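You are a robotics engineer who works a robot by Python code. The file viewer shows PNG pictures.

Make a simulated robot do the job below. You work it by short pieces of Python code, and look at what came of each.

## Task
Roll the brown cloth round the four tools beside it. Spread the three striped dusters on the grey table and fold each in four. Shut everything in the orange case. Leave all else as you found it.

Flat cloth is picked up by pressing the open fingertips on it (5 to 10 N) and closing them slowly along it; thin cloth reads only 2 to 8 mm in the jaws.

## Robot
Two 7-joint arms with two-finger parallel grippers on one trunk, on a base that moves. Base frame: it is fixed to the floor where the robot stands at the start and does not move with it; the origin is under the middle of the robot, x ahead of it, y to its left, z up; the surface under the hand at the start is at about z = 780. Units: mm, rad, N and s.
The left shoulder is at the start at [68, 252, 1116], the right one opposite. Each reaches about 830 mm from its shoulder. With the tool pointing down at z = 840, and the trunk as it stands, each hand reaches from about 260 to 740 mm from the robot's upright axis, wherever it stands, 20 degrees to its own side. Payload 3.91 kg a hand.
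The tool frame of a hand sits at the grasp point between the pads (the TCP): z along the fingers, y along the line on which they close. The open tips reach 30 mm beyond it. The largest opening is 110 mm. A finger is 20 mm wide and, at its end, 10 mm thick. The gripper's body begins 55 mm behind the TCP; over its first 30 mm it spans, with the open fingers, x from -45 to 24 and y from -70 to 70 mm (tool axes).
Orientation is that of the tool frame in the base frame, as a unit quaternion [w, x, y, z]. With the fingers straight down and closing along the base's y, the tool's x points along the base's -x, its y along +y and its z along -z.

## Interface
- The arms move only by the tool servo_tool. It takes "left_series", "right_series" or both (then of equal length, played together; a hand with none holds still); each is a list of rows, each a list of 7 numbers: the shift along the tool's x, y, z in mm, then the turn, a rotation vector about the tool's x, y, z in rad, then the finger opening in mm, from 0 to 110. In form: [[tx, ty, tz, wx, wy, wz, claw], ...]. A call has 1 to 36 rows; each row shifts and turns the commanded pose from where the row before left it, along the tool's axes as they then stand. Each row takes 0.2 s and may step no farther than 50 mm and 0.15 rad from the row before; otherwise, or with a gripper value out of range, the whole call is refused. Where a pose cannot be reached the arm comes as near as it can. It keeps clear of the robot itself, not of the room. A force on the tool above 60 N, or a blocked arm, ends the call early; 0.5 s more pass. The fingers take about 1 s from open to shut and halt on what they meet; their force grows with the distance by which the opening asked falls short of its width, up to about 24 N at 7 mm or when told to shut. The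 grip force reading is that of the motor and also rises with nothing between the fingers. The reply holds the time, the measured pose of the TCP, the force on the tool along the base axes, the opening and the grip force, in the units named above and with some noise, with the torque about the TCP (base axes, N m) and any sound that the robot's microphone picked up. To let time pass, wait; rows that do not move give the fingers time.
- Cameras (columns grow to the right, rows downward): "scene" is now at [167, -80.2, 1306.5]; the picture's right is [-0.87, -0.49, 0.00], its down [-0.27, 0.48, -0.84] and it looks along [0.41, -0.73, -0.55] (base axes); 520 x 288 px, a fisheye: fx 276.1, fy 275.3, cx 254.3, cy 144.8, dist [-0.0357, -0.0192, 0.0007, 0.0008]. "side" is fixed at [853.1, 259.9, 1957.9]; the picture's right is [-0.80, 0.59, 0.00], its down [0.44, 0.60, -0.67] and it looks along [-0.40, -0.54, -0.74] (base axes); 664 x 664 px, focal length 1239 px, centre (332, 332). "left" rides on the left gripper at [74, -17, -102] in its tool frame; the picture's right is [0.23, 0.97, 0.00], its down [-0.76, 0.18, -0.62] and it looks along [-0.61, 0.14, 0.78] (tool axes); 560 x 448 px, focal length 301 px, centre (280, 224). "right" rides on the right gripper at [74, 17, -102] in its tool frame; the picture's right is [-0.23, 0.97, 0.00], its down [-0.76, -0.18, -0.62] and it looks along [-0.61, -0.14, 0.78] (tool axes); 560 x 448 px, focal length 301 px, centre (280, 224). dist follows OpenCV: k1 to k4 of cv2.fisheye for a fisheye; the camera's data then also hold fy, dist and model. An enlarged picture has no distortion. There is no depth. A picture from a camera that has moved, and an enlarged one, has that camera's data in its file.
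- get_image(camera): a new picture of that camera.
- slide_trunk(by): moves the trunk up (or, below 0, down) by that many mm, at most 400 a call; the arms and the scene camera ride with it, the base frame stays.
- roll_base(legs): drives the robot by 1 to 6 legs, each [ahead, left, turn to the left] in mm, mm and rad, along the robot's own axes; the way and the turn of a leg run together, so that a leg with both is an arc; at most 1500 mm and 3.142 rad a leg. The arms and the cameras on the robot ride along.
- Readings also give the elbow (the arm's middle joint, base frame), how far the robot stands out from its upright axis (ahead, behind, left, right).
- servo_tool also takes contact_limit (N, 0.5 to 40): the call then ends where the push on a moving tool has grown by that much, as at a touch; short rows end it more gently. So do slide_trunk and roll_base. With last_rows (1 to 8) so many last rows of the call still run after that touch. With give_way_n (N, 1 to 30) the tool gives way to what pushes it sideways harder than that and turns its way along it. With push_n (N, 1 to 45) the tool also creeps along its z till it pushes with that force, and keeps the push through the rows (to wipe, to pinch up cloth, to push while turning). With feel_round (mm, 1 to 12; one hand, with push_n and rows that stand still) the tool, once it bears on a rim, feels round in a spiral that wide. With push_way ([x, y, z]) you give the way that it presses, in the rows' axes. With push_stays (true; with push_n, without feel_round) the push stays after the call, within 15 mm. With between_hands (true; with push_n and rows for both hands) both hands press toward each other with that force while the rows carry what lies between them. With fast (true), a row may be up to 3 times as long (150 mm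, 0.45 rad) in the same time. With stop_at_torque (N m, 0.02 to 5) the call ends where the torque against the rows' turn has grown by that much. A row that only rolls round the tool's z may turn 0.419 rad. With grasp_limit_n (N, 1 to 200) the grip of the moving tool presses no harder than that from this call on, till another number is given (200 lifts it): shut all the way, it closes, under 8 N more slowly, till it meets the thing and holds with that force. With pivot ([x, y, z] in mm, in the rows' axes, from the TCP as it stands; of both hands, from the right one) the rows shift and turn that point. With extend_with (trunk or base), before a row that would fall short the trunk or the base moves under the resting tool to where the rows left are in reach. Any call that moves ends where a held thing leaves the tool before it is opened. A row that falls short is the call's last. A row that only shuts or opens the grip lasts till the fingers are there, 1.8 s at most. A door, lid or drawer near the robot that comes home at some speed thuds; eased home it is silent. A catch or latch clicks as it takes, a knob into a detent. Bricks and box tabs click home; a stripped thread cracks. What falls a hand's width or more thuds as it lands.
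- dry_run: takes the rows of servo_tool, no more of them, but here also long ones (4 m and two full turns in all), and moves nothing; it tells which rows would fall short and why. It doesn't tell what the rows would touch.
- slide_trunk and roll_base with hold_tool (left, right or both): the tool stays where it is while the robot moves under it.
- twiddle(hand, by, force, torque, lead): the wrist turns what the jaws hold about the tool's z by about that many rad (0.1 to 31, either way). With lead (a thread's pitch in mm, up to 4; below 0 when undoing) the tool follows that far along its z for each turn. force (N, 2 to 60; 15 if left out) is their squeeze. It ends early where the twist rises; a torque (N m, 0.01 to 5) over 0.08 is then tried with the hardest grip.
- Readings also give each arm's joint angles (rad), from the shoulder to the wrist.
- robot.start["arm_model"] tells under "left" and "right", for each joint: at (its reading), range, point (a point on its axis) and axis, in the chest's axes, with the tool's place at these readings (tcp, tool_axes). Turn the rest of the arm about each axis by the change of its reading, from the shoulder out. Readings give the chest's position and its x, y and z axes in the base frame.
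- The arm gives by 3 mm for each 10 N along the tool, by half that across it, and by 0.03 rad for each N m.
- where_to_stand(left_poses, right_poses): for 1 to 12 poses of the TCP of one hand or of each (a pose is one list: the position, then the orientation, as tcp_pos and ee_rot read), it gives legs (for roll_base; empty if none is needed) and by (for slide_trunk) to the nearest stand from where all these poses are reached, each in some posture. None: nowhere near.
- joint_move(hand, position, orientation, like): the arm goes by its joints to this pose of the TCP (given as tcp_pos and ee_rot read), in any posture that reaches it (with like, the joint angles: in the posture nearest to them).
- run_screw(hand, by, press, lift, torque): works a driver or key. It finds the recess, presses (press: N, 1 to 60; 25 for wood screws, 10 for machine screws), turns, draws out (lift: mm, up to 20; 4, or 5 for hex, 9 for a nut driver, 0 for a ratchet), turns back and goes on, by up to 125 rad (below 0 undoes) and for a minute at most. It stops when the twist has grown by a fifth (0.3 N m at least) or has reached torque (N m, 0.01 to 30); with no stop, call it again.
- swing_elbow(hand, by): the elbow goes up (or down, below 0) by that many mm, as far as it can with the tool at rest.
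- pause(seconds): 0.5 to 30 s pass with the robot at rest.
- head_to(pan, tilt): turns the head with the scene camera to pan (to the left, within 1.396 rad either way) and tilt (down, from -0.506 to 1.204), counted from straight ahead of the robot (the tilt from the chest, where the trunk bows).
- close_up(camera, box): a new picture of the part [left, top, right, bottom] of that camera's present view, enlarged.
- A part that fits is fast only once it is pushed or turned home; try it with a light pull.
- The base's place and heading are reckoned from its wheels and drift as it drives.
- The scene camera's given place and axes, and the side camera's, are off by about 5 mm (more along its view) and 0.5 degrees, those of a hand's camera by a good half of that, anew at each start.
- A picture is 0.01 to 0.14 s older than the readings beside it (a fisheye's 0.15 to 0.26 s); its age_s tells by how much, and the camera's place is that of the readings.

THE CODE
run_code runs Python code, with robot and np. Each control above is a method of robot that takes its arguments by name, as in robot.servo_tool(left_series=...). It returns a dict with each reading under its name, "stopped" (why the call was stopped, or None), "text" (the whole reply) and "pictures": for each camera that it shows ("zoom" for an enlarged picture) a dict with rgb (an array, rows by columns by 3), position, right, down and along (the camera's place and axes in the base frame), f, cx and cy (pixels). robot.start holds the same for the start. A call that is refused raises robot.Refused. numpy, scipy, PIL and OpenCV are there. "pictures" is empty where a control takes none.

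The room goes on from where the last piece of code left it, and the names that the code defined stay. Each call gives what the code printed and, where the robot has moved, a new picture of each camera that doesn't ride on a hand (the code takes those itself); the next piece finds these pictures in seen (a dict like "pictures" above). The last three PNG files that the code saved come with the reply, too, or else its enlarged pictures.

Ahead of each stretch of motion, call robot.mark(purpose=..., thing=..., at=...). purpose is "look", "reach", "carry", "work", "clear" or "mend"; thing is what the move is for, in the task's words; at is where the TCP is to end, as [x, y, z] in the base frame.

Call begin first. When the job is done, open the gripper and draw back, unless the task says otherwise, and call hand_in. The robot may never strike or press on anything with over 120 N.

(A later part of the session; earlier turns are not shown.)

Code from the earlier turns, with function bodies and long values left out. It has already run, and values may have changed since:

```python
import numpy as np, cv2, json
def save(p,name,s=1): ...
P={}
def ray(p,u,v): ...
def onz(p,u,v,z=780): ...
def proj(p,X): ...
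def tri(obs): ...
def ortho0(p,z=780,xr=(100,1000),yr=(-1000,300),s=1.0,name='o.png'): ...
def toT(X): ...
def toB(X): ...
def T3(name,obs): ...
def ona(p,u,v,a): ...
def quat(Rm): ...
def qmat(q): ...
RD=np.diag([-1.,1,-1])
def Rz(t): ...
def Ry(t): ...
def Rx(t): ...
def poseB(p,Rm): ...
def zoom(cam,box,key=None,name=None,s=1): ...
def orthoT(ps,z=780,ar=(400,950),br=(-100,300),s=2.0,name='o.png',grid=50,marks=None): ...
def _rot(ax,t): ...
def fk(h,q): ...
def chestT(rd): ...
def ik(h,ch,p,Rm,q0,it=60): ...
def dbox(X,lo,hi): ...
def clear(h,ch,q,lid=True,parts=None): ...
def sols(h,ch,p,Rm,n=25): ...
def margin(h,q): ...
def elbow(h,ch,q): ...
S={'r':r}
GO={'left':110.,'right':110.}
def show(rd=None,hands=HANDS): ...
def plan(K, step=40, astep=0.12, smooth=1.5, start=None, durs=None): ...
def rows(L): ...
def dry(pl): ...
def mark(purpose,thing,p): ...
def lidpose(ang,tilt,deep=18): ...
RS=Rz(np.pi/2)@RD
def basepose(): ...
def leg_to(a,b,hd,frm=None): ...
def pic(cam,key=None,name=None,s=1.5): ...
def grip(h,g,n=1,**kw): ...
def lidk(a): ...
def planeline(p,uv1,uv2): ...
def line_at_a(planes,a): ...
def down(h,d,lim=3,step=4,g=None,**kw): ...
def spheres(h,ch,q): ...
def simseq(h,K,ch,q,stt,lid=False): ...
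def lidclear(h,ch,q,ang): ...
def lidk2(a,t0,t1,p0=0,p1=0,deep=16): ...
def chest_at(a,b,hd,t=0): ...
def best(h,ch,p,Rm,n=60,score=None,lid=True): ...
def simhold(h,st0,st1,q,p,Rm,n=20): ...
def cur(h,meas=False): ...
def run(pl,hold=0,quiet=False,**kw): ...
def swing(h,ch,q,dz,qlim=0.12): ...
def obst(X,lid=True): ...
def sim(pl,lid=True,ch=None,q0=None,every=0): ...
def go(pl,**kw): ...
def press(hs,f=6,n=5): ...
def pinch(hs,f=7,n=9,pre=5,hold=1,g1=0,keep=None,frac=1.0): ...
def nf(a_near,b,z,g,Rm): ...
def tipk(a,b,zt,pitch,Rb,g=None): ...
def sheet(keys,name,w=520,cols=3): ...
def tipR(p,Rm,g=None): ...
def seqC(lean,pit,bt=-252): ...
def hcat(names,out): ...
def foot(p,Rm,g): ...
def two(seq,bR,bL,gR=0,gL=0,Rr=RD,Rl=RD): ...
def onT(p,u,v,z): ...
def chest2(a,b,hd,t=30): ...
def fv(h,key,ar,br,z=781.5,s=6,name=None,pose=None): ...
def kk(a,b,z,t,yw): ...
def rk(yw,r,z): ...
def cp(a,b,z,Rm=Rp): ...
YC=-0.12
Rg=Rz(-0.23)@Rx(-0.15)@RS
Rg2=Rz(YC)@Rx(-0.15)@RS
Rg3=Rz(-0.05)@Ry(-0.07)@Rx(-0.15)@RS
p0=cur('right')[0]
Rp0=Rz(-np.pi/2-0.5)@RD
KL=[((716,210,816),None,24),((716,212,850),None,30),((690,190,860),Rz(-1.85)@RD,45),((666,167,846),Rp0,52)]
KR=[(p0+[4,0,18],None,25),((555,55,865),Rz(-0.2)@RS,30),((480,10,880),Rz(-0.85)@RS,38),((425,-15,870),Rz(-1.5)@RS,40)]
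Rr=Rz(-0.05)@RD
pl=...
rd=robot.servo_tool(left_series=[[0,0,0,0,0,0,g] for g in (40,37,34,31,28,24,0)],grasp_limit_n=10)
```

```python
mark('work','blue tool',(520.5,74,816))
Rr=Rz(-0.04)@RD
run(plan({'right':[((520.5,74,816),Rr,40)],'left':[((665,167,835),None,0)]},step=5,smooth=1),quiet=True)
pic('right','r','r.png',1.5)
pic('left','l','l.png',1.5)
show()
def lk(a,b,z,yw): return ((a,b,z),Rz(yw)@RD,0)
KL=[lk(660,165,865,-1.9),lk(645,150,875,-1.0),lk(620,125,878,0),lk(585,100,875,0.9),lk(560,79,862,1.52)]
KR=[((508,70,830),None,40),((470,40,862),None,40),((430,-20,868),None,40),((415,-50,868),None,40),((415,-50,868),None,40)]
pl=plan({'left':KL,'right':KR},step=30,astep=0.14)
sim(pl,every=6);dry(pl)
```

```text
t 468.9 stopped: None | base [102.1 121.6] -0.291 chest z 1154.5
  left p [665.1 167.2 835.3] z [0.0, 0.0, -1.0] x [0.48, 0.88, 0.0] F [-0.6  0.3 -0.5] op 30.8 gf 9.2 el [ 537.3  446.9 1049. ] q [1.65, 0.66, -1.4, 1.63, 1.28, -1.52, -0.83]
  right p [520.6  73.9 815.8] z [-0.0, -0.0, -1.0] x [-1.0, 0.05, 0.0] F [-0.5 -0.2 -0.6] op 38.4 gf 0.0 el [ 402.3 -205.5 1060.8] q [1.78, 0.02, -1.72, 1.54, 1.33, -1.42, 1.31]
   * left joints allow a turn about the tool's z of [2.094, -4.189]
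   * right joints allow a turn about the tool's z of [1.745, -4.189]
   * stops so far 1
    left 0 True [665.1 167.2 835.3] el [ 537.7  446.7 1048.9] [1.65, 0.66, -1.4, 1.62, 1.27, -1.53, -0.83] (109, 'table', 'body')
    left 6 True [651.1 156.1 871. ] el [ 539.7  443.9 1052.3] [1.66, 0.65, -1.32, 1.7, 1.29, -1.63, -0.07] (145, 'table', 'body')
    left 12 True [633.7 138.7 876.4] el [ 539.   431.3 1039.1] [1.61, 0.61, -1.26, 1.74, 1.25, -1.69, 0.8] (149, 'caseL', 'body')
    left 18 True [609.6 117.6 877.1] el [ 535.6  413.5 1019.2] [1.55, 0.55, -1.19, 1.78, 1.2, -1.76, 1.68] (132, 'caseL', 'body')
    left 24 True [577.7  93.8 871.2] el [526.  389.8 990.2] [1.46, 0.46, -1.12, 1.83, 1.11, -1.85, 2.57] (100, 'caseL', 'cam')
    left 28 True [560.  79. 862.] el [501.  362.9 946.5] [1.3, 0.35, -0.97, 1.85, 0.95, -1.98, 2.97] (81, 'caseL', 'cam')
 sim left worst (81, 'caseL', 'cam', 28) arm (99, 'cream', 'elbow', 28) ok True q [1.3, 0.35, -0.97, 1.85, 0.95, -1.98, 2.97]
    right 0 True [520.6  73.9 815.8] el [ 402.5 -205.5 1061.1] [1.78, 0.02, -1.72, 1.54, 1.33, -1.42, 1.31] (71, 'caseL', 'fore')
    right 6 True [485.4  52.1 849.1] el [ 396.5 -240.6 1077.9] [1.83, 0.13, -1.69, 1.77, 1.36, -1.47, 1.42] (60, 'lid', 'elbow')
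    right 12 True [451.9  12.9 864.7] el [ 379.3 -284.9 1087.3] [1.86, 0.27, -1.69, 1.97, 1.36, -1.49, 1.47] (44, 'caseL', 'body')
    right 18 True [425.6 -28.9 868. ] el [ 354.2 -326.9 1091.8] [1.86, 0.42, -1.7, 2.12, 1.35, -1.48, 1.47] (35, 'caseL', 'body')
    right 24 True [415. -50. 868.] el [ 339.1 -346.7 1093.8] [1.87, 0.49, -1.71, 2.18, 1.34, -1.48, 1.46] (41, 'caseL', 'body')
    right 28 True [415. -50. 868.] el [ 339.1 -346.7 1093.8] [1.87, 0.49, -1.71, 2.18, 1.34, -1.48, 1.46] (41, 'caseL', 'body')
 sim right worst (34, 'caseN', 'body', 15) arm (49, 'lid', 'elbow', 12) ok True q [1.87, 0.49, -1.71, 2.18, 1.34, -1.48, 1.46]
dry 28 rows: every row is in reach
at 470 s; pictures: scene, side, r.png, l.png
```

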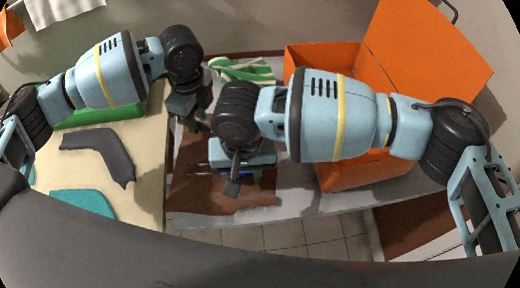

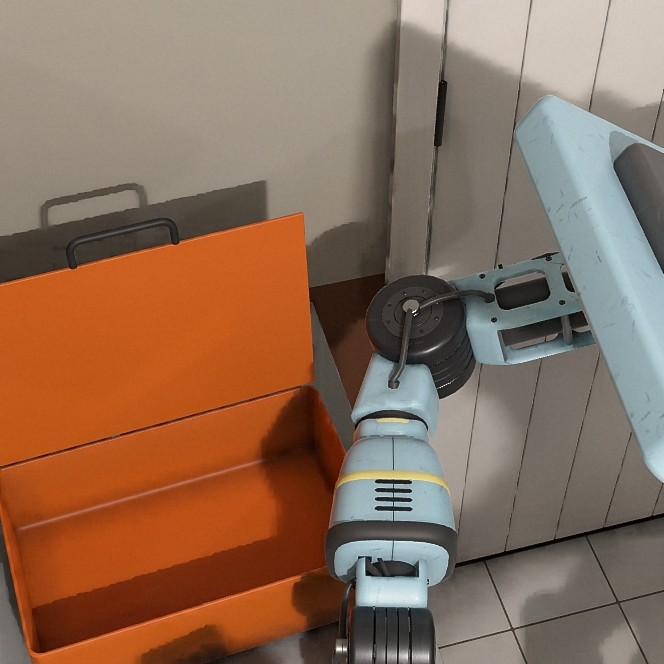

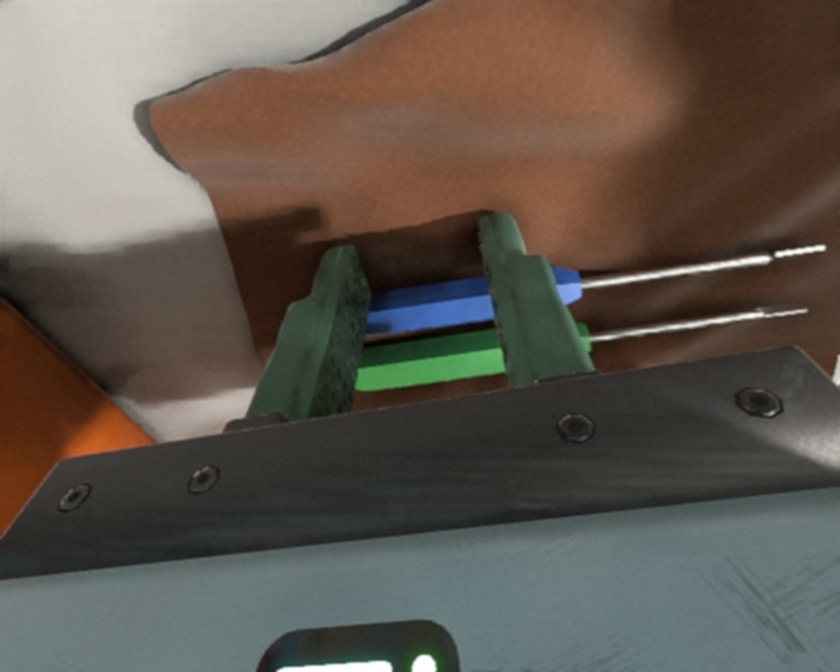

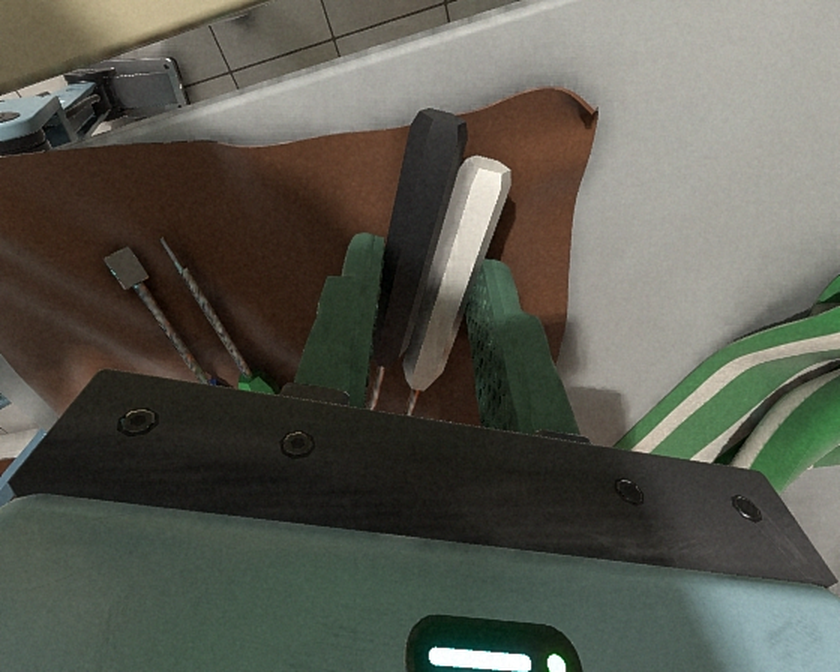

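```python
mark('carry','black and white tools',(556,79,850))
KL=[lk(660,165,865,-1.9),lk(645,150,875,-1.0),lk(620,125,878,0),lk(585,100,872,0.9),lk(556,79,848,1.52)]
KR=[((508,70,830),None,40),((470,40,862),None,40),((430,-10,868),None,40),((418,-30,868),None,40),((418,-30,868),None,40)]
pl=plan({'left':KL,'right':KR},step=30,astep=0.14)
go(pl)
pic('left','l','l.png',1.5)
fv('left','l',(490,620),(-10,150),z=789,s=5,name='o2.png');
zoom('scene',[150,85,300,235],'zs')
orthoT(P['zs'],z=789,ar=(400,780),br=(-80,250),s=2.7,name='o.png',grid=20);
```

```text
sim left worst (71, 'caseL', 'cam', 28) arm (93, 'cream', 'elbow', 28) ok True q [1.28, 0.36, -0.99, 1.84, 0.93, -1.95, 2.97]
 sim right worst (37, 'caseN', 'body', 16) arm (49, 'lid', 'elbow', 12) ok True q [1.86, 0.43, -1.7, 2.15, 1.34, -1.49, 1.49]
dry 28 rows: every row is in reach
t 476.3 stopped: None | base [102.1 121.6] -0.291 chest z 1155.5
  left p [556.   78.2 848.7] z [0.0, -0.0, -1.0] x [-0.05, -1.0, 0.0] F [-0.2  0.6 -0.8] op 30.8 gf 8.7 el [507.5 372.4 958. ] q [1.34, 0.39, -1.07, 1.84, 1.0, -1.89, 3.01]
  right p [418.  -29.8 867.6] z [0.0, 0.0, -1.0] x [-1.0, 0.05, -0.0] F [-0.5 -0.2 -0.8] op 38.4 gf 0.1 el [ 351.1 -329.8 1089. ] q [1.85, 0.43, -1.7, 2.15, 1.33, -1.49, 1.49]
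   * left joints allow a turn about the tool's z of [6.109, 0.0]
   * right joints allow a turn about the tool's z of [1.745, -4.538]
   * stops so far 1
at 477 s; pictures: scene, side, l.png, o2.png, o.png
```

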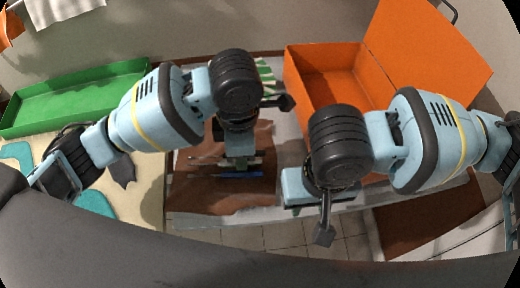

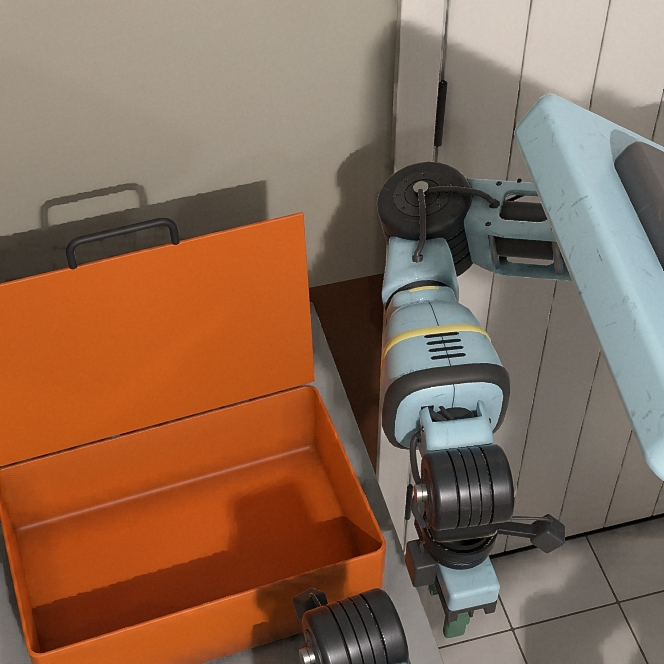

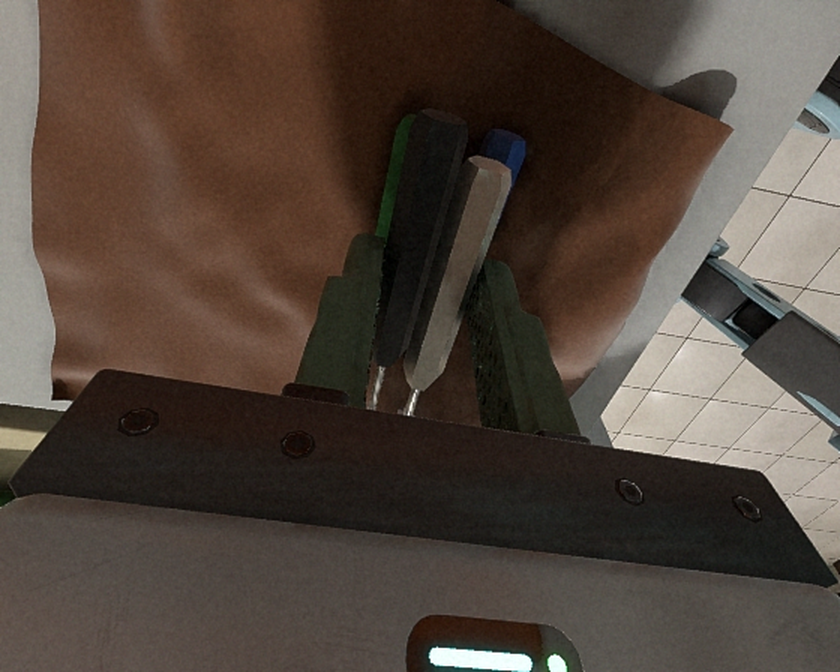

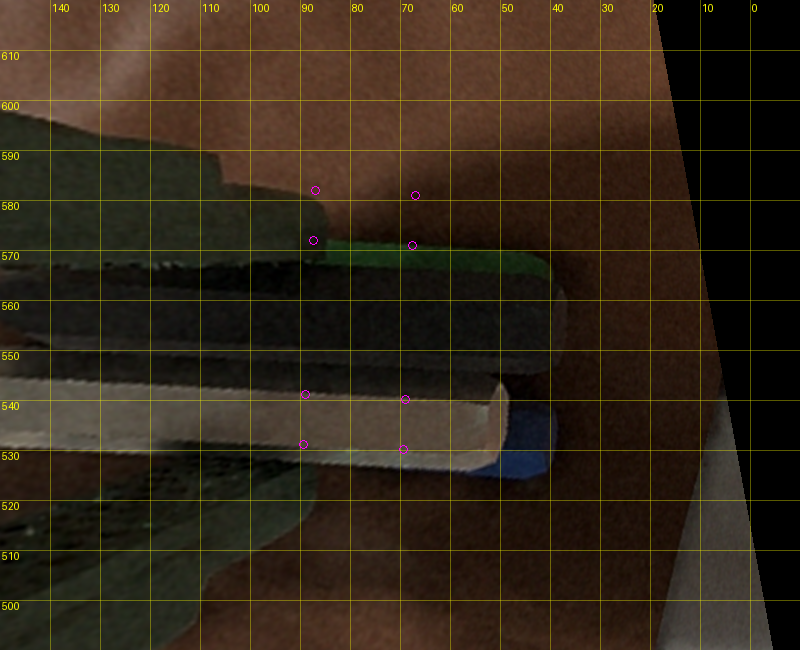

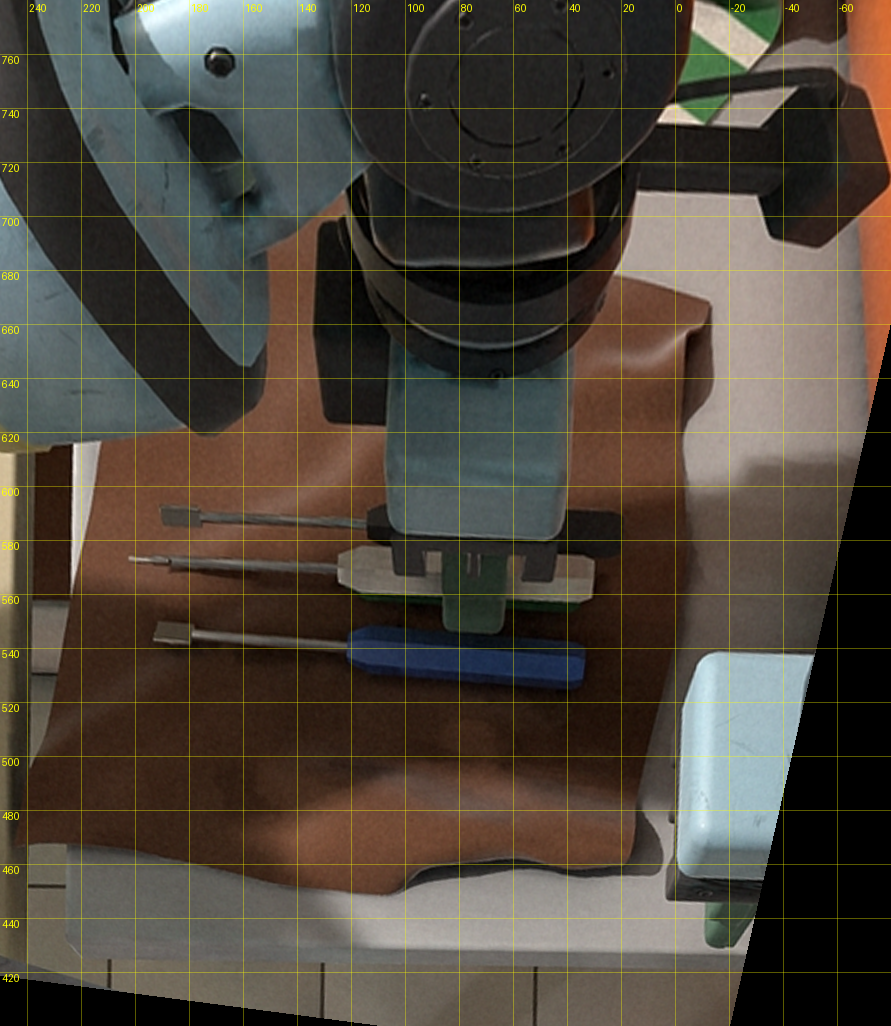

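```python
mark('carry','black and white tools',(548.5,80,827))
run(plan({'left':[lk(549,80,838,1.51),lk(548.5,80,832,1.51)]},step=[8,5],smooth=1),quiet=True)
down('left',8,lim=1.5,step=2)
pic('left','l','l.png',1.5)
zoom('scene',[195,135,285,205],'zs','zs.png',1.7)
```

```text
t 479.8 stopped: stopped in row 4 (left hand): the force on the tool changed by as much as was asked; the commanded pose now lies on the row's line, as far along as the tool got | base [102.1 121.6] -0.291 chest z 1155.5
  left p [548.7  80.6 827. ] z [0.0, -0.0, -1.0] x [-0.06, -1.0, 0.0] F [-0.4  0.6 -0.8] op 30.8 gf 9.0 el [500.2 378.3 948. ] q [1.3, 0.4, -1.09, 1.85, 0.96, -1.85, 3.0]
   * left joints allow a turn about the tool's z of [6.109, 0.0]
   * stops so far 1
   * stopped in row 4 (left hand) the force on the tool changed by as much as was asked; the commanded pose now lies on the row's line, as far along as the tool got
at 480 s; pictures: scene, side, l.png, zs.png
```

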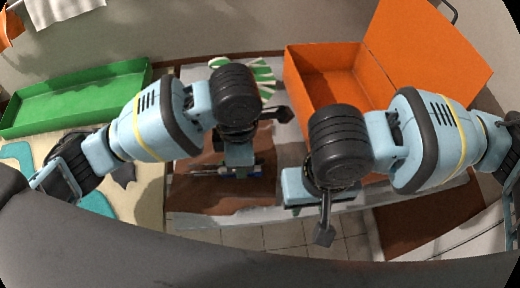

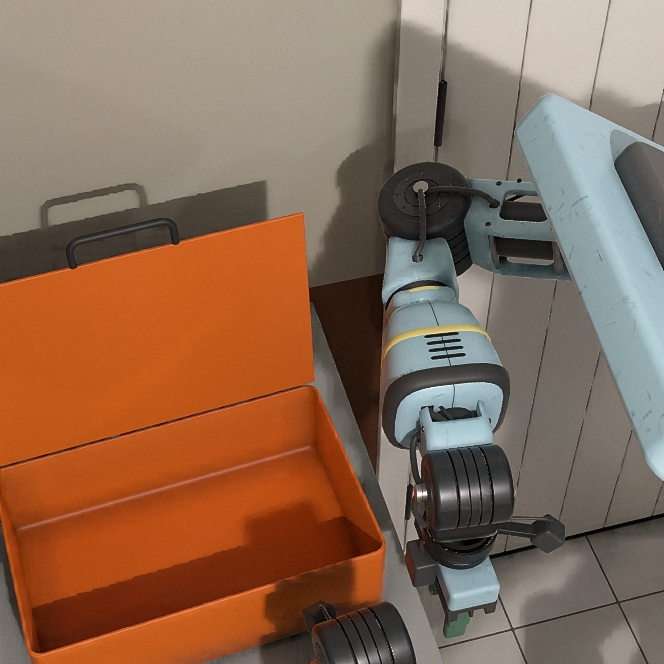

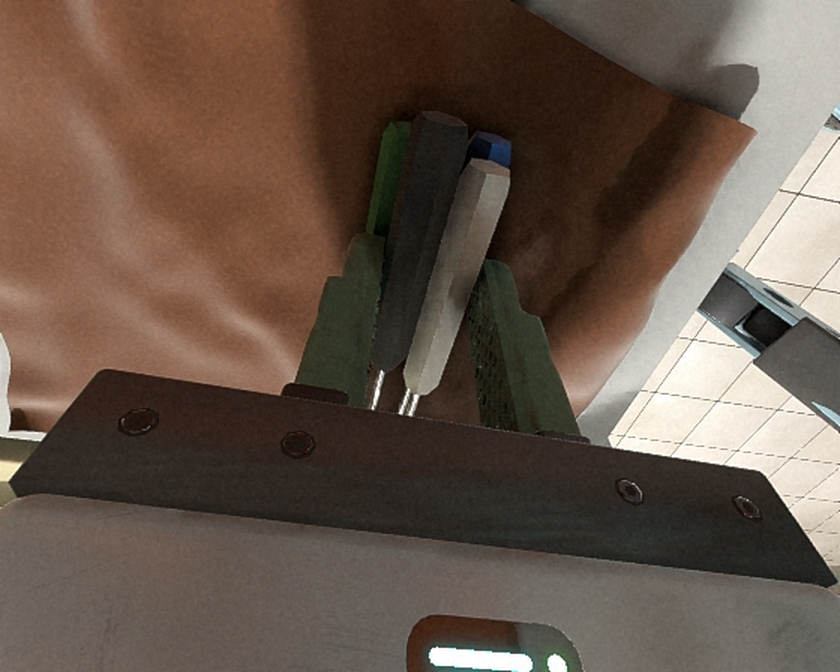

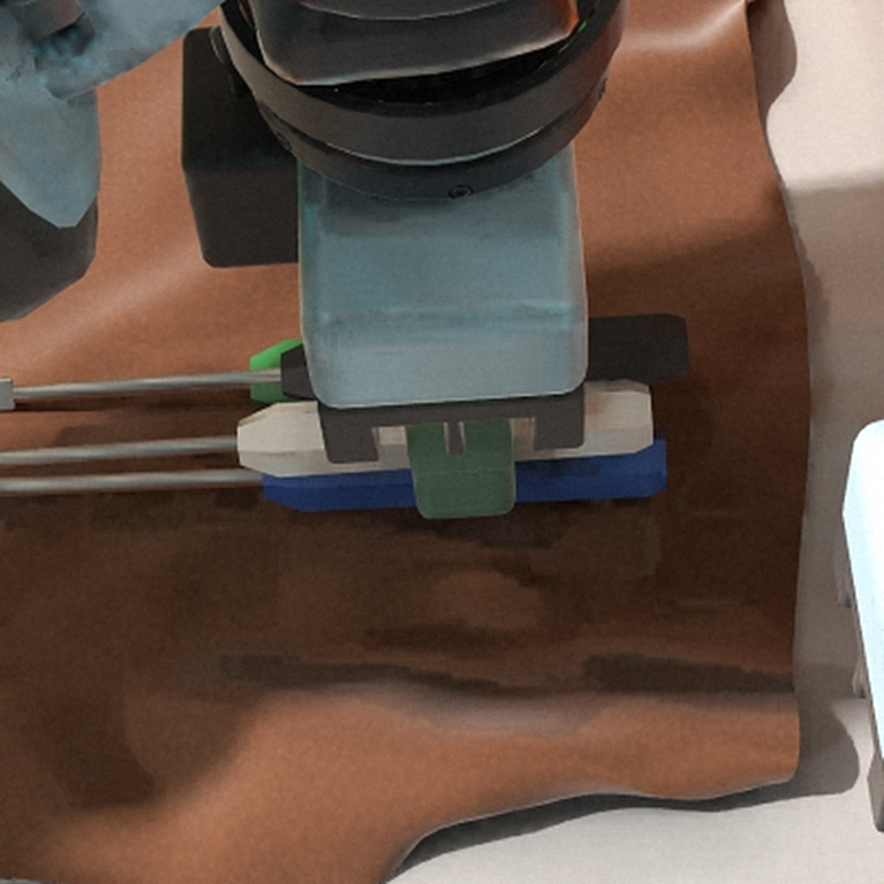

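```python
zoom('left',[235,60,365,164],'zl','zl.png',1.6)
fv('left','zl',(510,590),(10,90),z=788,s=6,name='o1.png');
fv('left','zl',(510,590),(10,90),z=803,s=6,name='o2.png');
hcat(['o1.png','o2.png'],'o.png')
import os;os.remove('o1.png');os.remove('o2.png')
```

```text
at 482 s; pictures: zl.png, o.png
```

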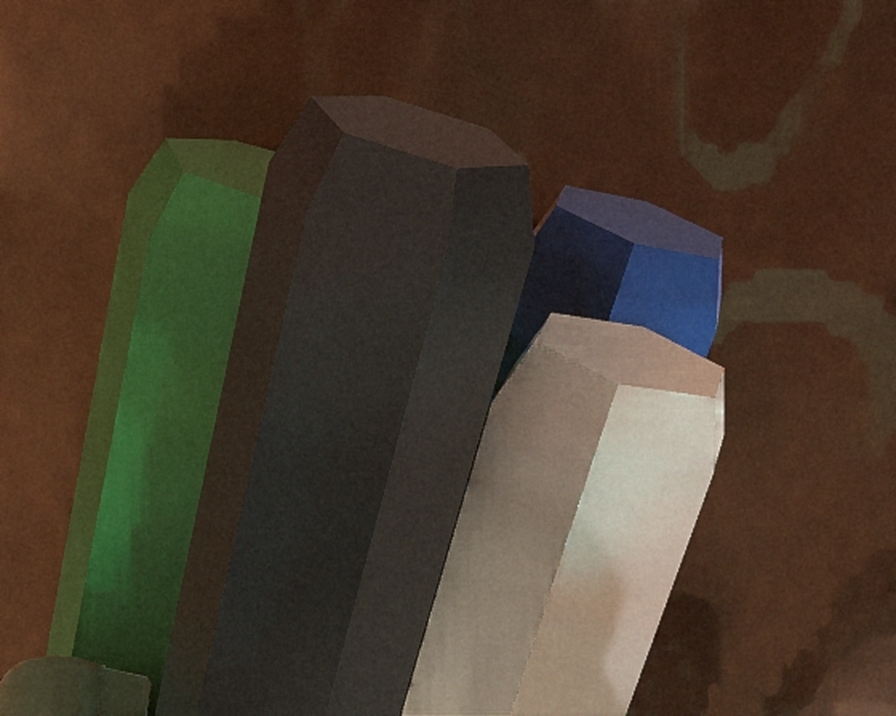

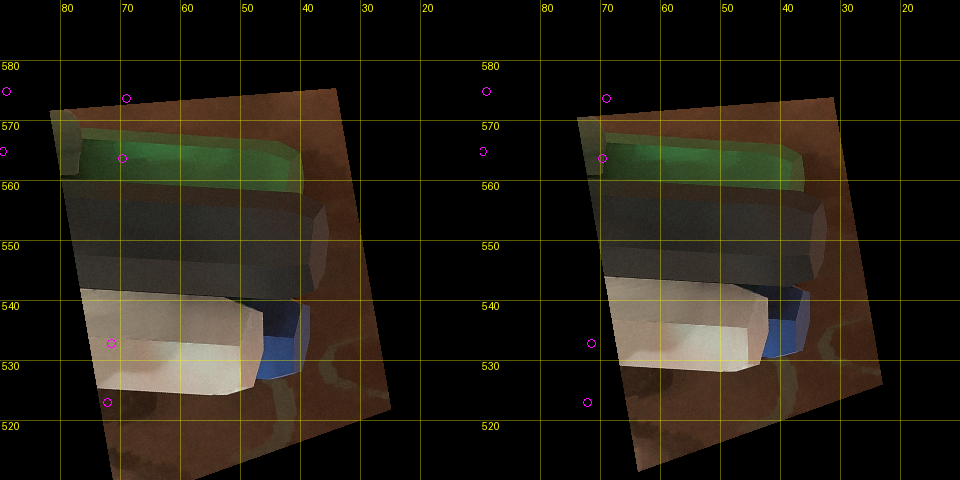

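```python
p0=cur('left')[0]
mark('clear','black and white tools',(552,82,865))
run(plan({'left':[(p0+[1,0,1],None,0),(p0+[3.3,0,0.6],None,0),(p0+[3.3,0,-0.3],None,0)]},step=2,smooth=0),quiet=True)
grip('left',38,grasp_limit_n=200)
pic('left','l0','l0.png',1.5)
run(plan({'left':[(p0+[3.3,0,12],None,39),(p0+[3,4,38],None,42)]},step=[6,16],smooth=1))
pic('left','l','l.png',1.5)
zoom('scene',[165,120,290,230],'zs','zs.png',1.7)
```

```text
t 484.0 stopped: None | base [102.1 121.6] -0.291 chest z 1155.5
  left p [552.3  80.2 826.6] z [0.0, -0.0, -1.0] x [-0.06, -1.0, 0.0] F [-0.3 -0.1 -0.6] op 38.0 gf 0.0 el [500.7 377.4 949. ] q [1.3, 0.4, -1.09, 1.84, 0.96, -1.85, 2.99]
   * left_mean force [-0.54, 0.27, -0.47]
   * right_mean force [-0.49, 0.09, -0.77]
   * left joints allow a turn about the tool's z of [6.109, -0.175]
   * stops so far 1
t 486.0 stopped: None | base [102.1 121.6] -0.291 chest z 1155.1
  left p [551.6  85.2 865. ] z [0.0, -0.0, -1.0] x [-0.06, -1.0, 0.0] F [-0.6  0.3 -0.4] op 40.9 gf 0.2 el [506.7 375.4 957.2] q [1.33, 0.39, -1.03, 1.89, 1.01, -1.94, 3.02]
   * left joints allow a turn about the tool's z of [6.109, 0.0]
   * stops so far 1
at 486 s; pictures: scene, side, l0.png, l.png, zs.png
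```

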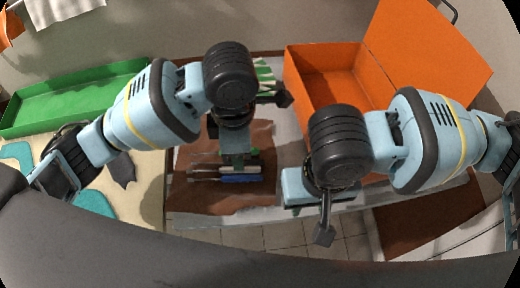

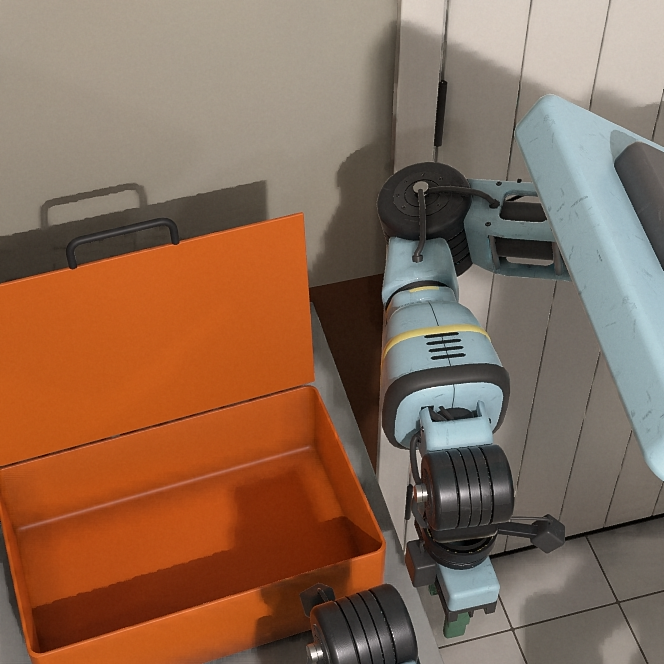

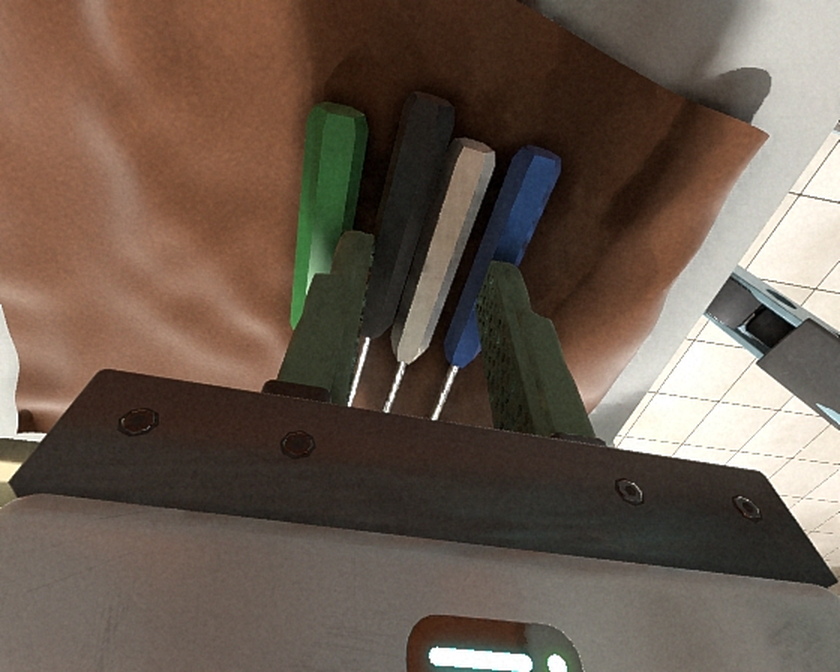

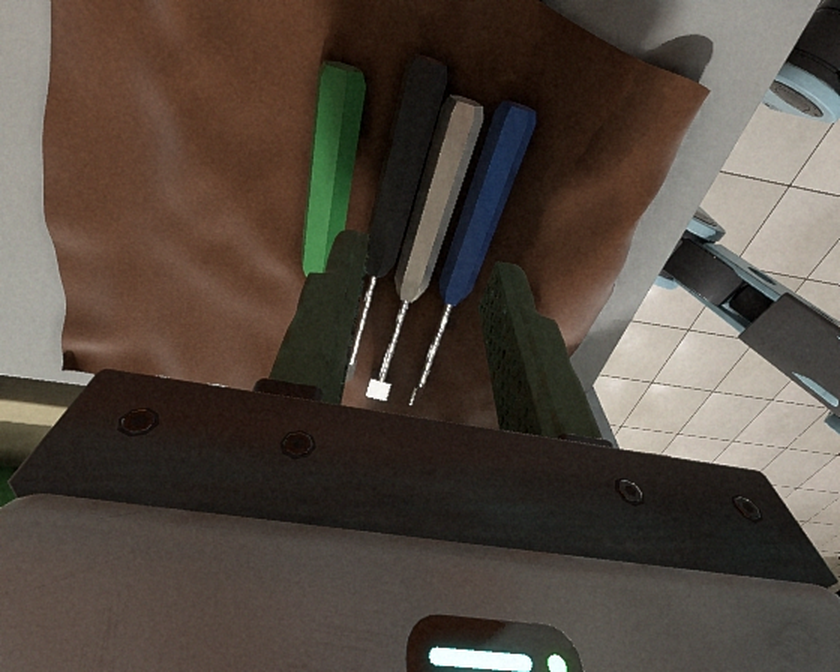

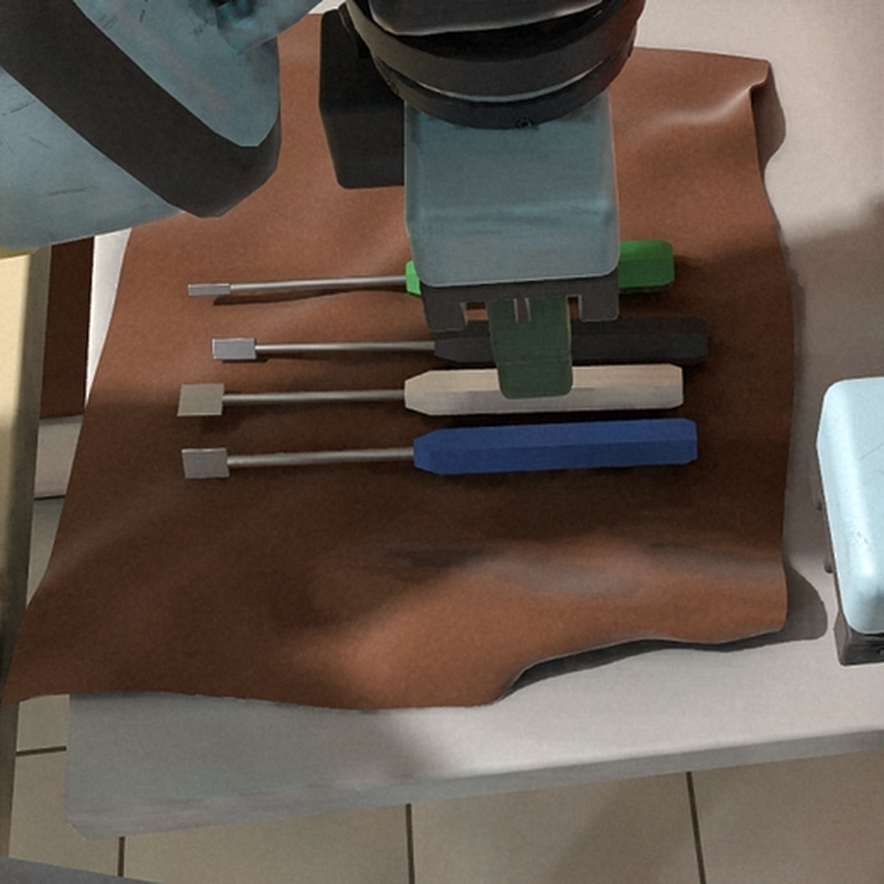

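```python
zoom('left',[170,20,400,290],'zl')
fv('left','zl',(490,610),(10,150),z=788,s=6,name='o2.png');
orthoT(P['zs'],z=789,ar=(430,640),br=(-20,250),s=3.5,name='o.png',grid=20);
```

```text
at 486 s; pictures: o2.png, o.png
```

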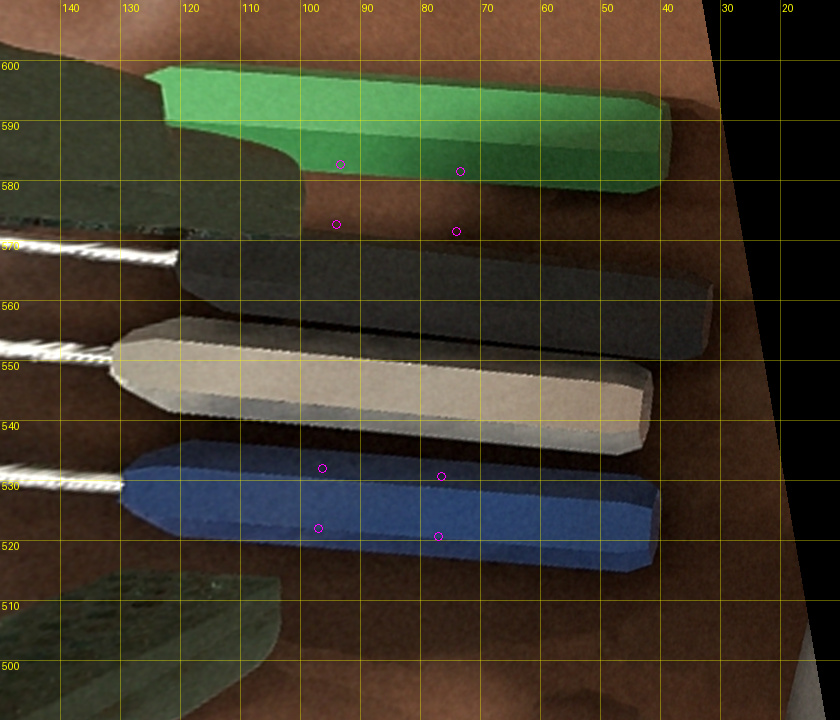

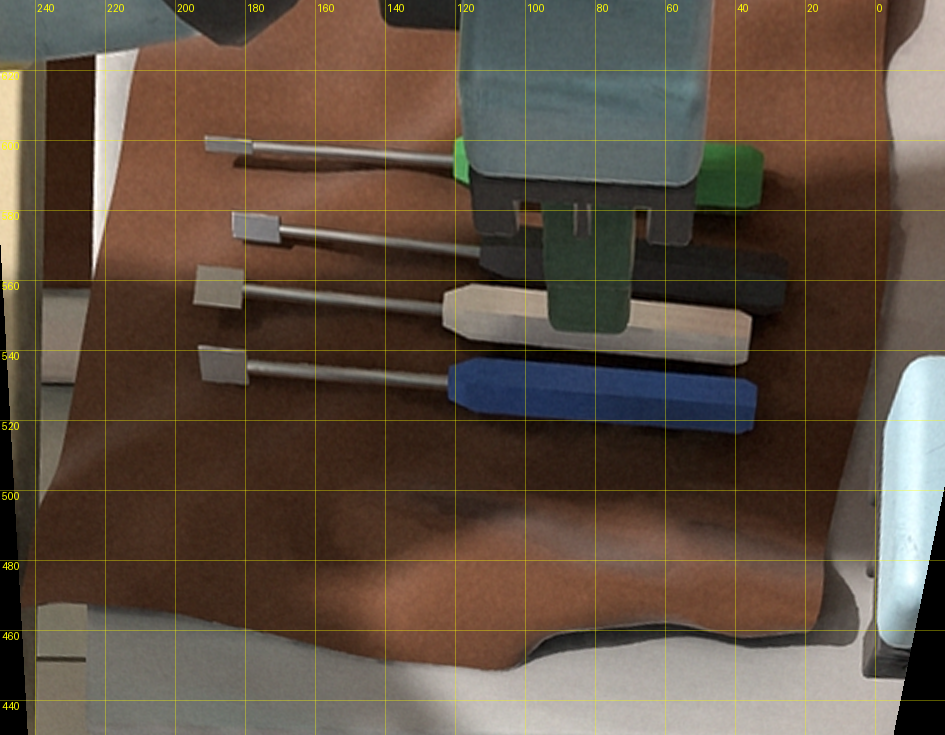

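```python
mark('mend','blue tool',(525.5,85,813))
pl=plan({'left':[lk(518,85,845,1.50)[:2]+(34,),lk(518,85,830,1.50)[:2]+(34,)]},step=[18,10],smooth=1)
go(pl)
fv('left',pic('left','l') and 'l',(480,610),(10,150),z=788,s=6,name='o2.png');
```

```text
sim left worst (65, 'cream', 'elbow', 5) arm (65, 'cream', 'elbow', 5) ok False q [1.16, 0.35, -0.97, 1.95, 0.84, -1.98, 2.97]
dry 5 rows: every row is in reach
t 487.3 stopped: None | base [102.1 121.6] -0.291 chest z 1155.1
  left p [518.1  84.4 829.9] z [-0.0, 0.01, -1.0] x [-0.07, -1.0, -0.0] F [-0.7  0.4 -0.3] op 34.0 gf 0.2 el [476.2 371.1 918. ] q [1.18, 0.35, -1.0, 1.95, 0.87, -1.98, 3.0]
   * left joints allow a turn about the tool's z of [6.283, 0.0]
   * stops so far 1
at 487 s; pictures: scene, side, o2.png
```

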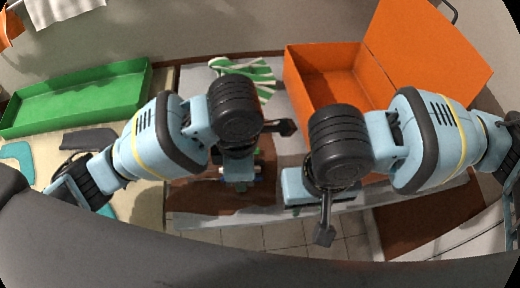

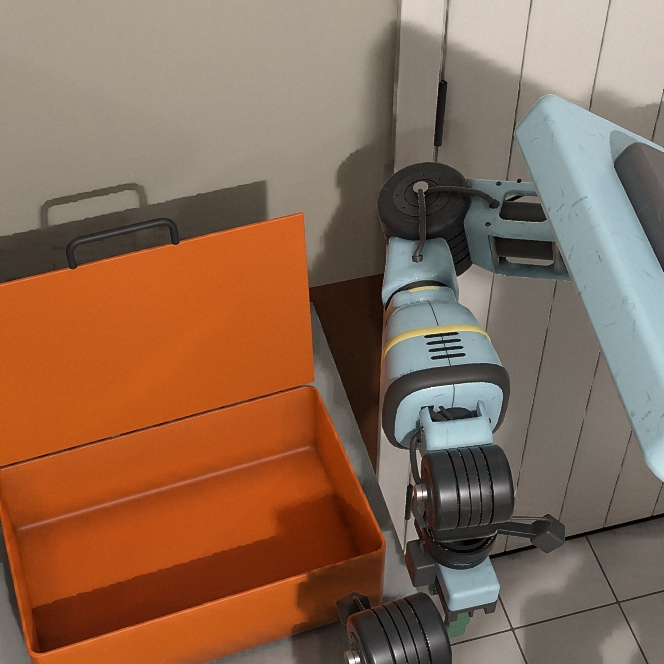

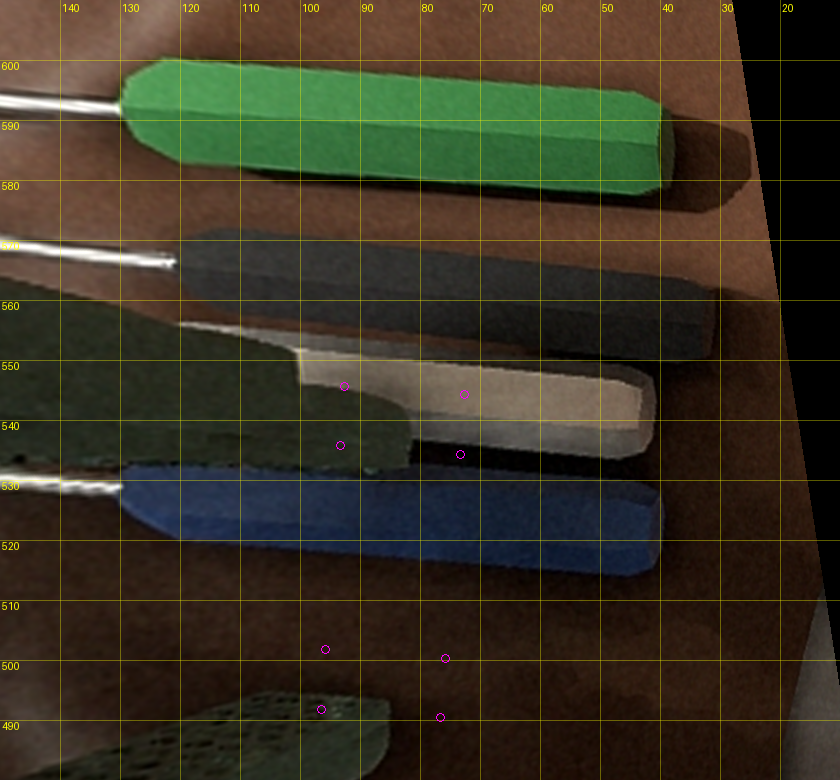

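```python
mark('mend','blue tool',(524.5,85,813))
pl=plan({'left':[lk(516.5,85,824,1.49)[:2]+(34,),lk(517,85,813,1.49)[:2]+(34,),lk(525,85,813,1.49)[:2]+(34,)]},step=[5,4,3],smooth=0.5)
go(pl,contact_limit=4)
fv('left',pic('left','l') and 'l',(480,610),(10,150),z=788,s=6,name='o2.png');
```

```text
sim left worst (61, 'cream', 'elbow', 4) arm (61, 'cream', 'elbow', 4) ok False q [1.15, 0.35, -0.99, 1.91, 0.82, -1.94, 2.94]
dry 8 rows: every row is in reach
t 489.2 stopped: None | base [102.1 121.6] -0.291 chest z 1155.1
  left p [524.9  84.8 813.2] z [-0.0, -0.0, -1.0] x [-0.08, -1.0, 0.01] F [-0.8  0.3 -0.4] op 34.0 gf 0.1 el [472.2 376.2 914.9] q [1.16, 0.36, -1.01, 1.91, 0.84, -1.92, 2.95]
   * left joints allow a turn about the tool's z of [6.283, 0.0]
   * stops so far 1
at 489 s; pictures: scene, side, o2.png
```

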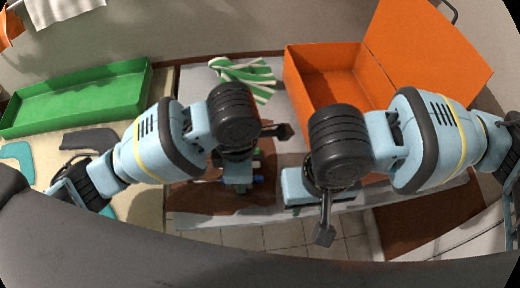

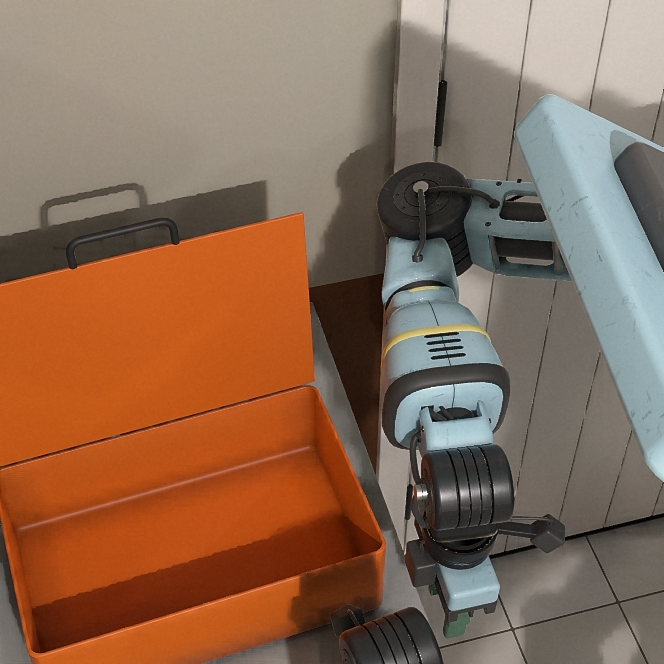

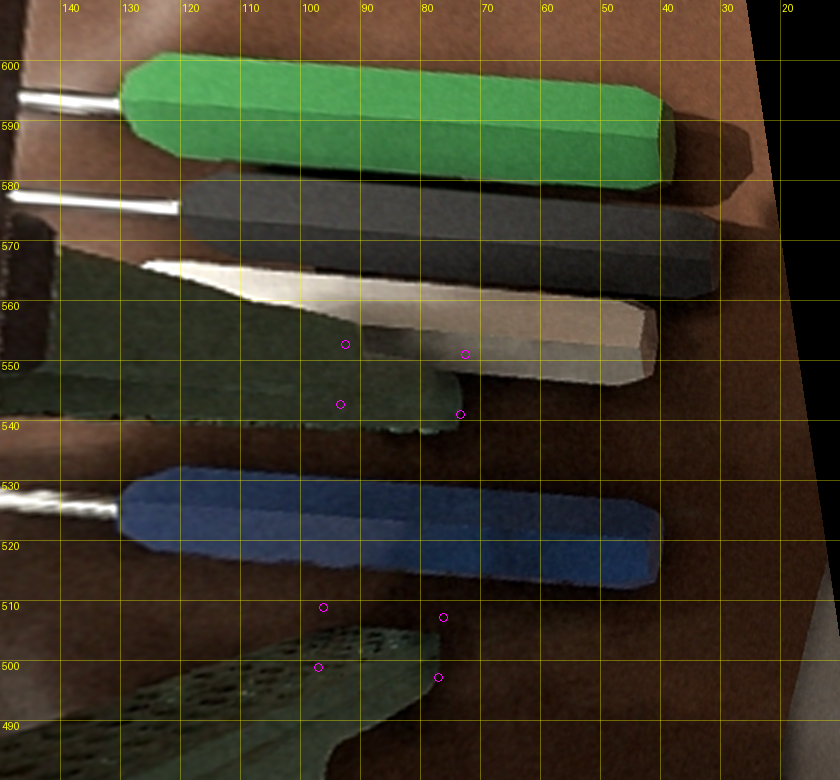

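```python
mark('mend','blue tool',(527.5,85,813))
run(plan({'left':[lk(527.5,85,813,1.49)[:2]+(34,)]},step=3,smooth=0),quiet=True)
grip('left',0)
mark('carry','blue tool',(568,85,836))
pl=plan({'left':[lk(528,85,838,1.49),lk(568,84,840,1.50)]},step=[12,18],smooth=1)
go(pl)
zoom('left',[150,20,420,290],'zl','zl.png',1.5)
fv('left','zl',(510,630),(10,150),z=788,s=6,name='o2.png');
```

```text
t 490.5 stopped: None | base [102.1 121.6] -0.291 chest z 1155.1
  left p [528.1  85.3 813.6] z [0.01, 0.0, -1.0] x [-0.08, -1.0, -0.0] F [-0.8  0.2 -0.4] op 14.7 gf 24.3 el [473.4 375.6 916.1] q [1.17, 0.36, -1.01, 1.9, 0.83, -1.93, 2.95]
   * left_mean force [-0.75, 0.37, -0.43]
   * right_mean force [-0.38, 0.1, -0.75]
   * left joints allow a turn about the tool's z of [6.283, 0.0]
   * stops so far 1
 sim left worst (61, 'caseL', 'cam', 0) arm (68, 'cream', 'elbow', 0) ok True q [1.25, 0.35, -0.96, 1.81, 0.89, -1.95, 2.89]
dry 6 rows: every row is in reach
t 492.2 stopped: None | base [102.1 121.6] -0.291 chest z 1155.9
  left p [568.   84.  839.7] z [0.0, -0.0, -1.0] x [-0.07, -1.0, 0.0] F [-1.   0.3 -0.1] op 14.7 gf 24.0 el [491.2 368.4 936. ] q [1.25, 0.35, -0.96, 1.81, 0.89, -1.94, 2.89]
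   * left joints allow a turn about the tool's z of [6.109, -0.175]
   * stops so far 1
at 492 s; pictures: scene, side, zl.png, o2.png
```

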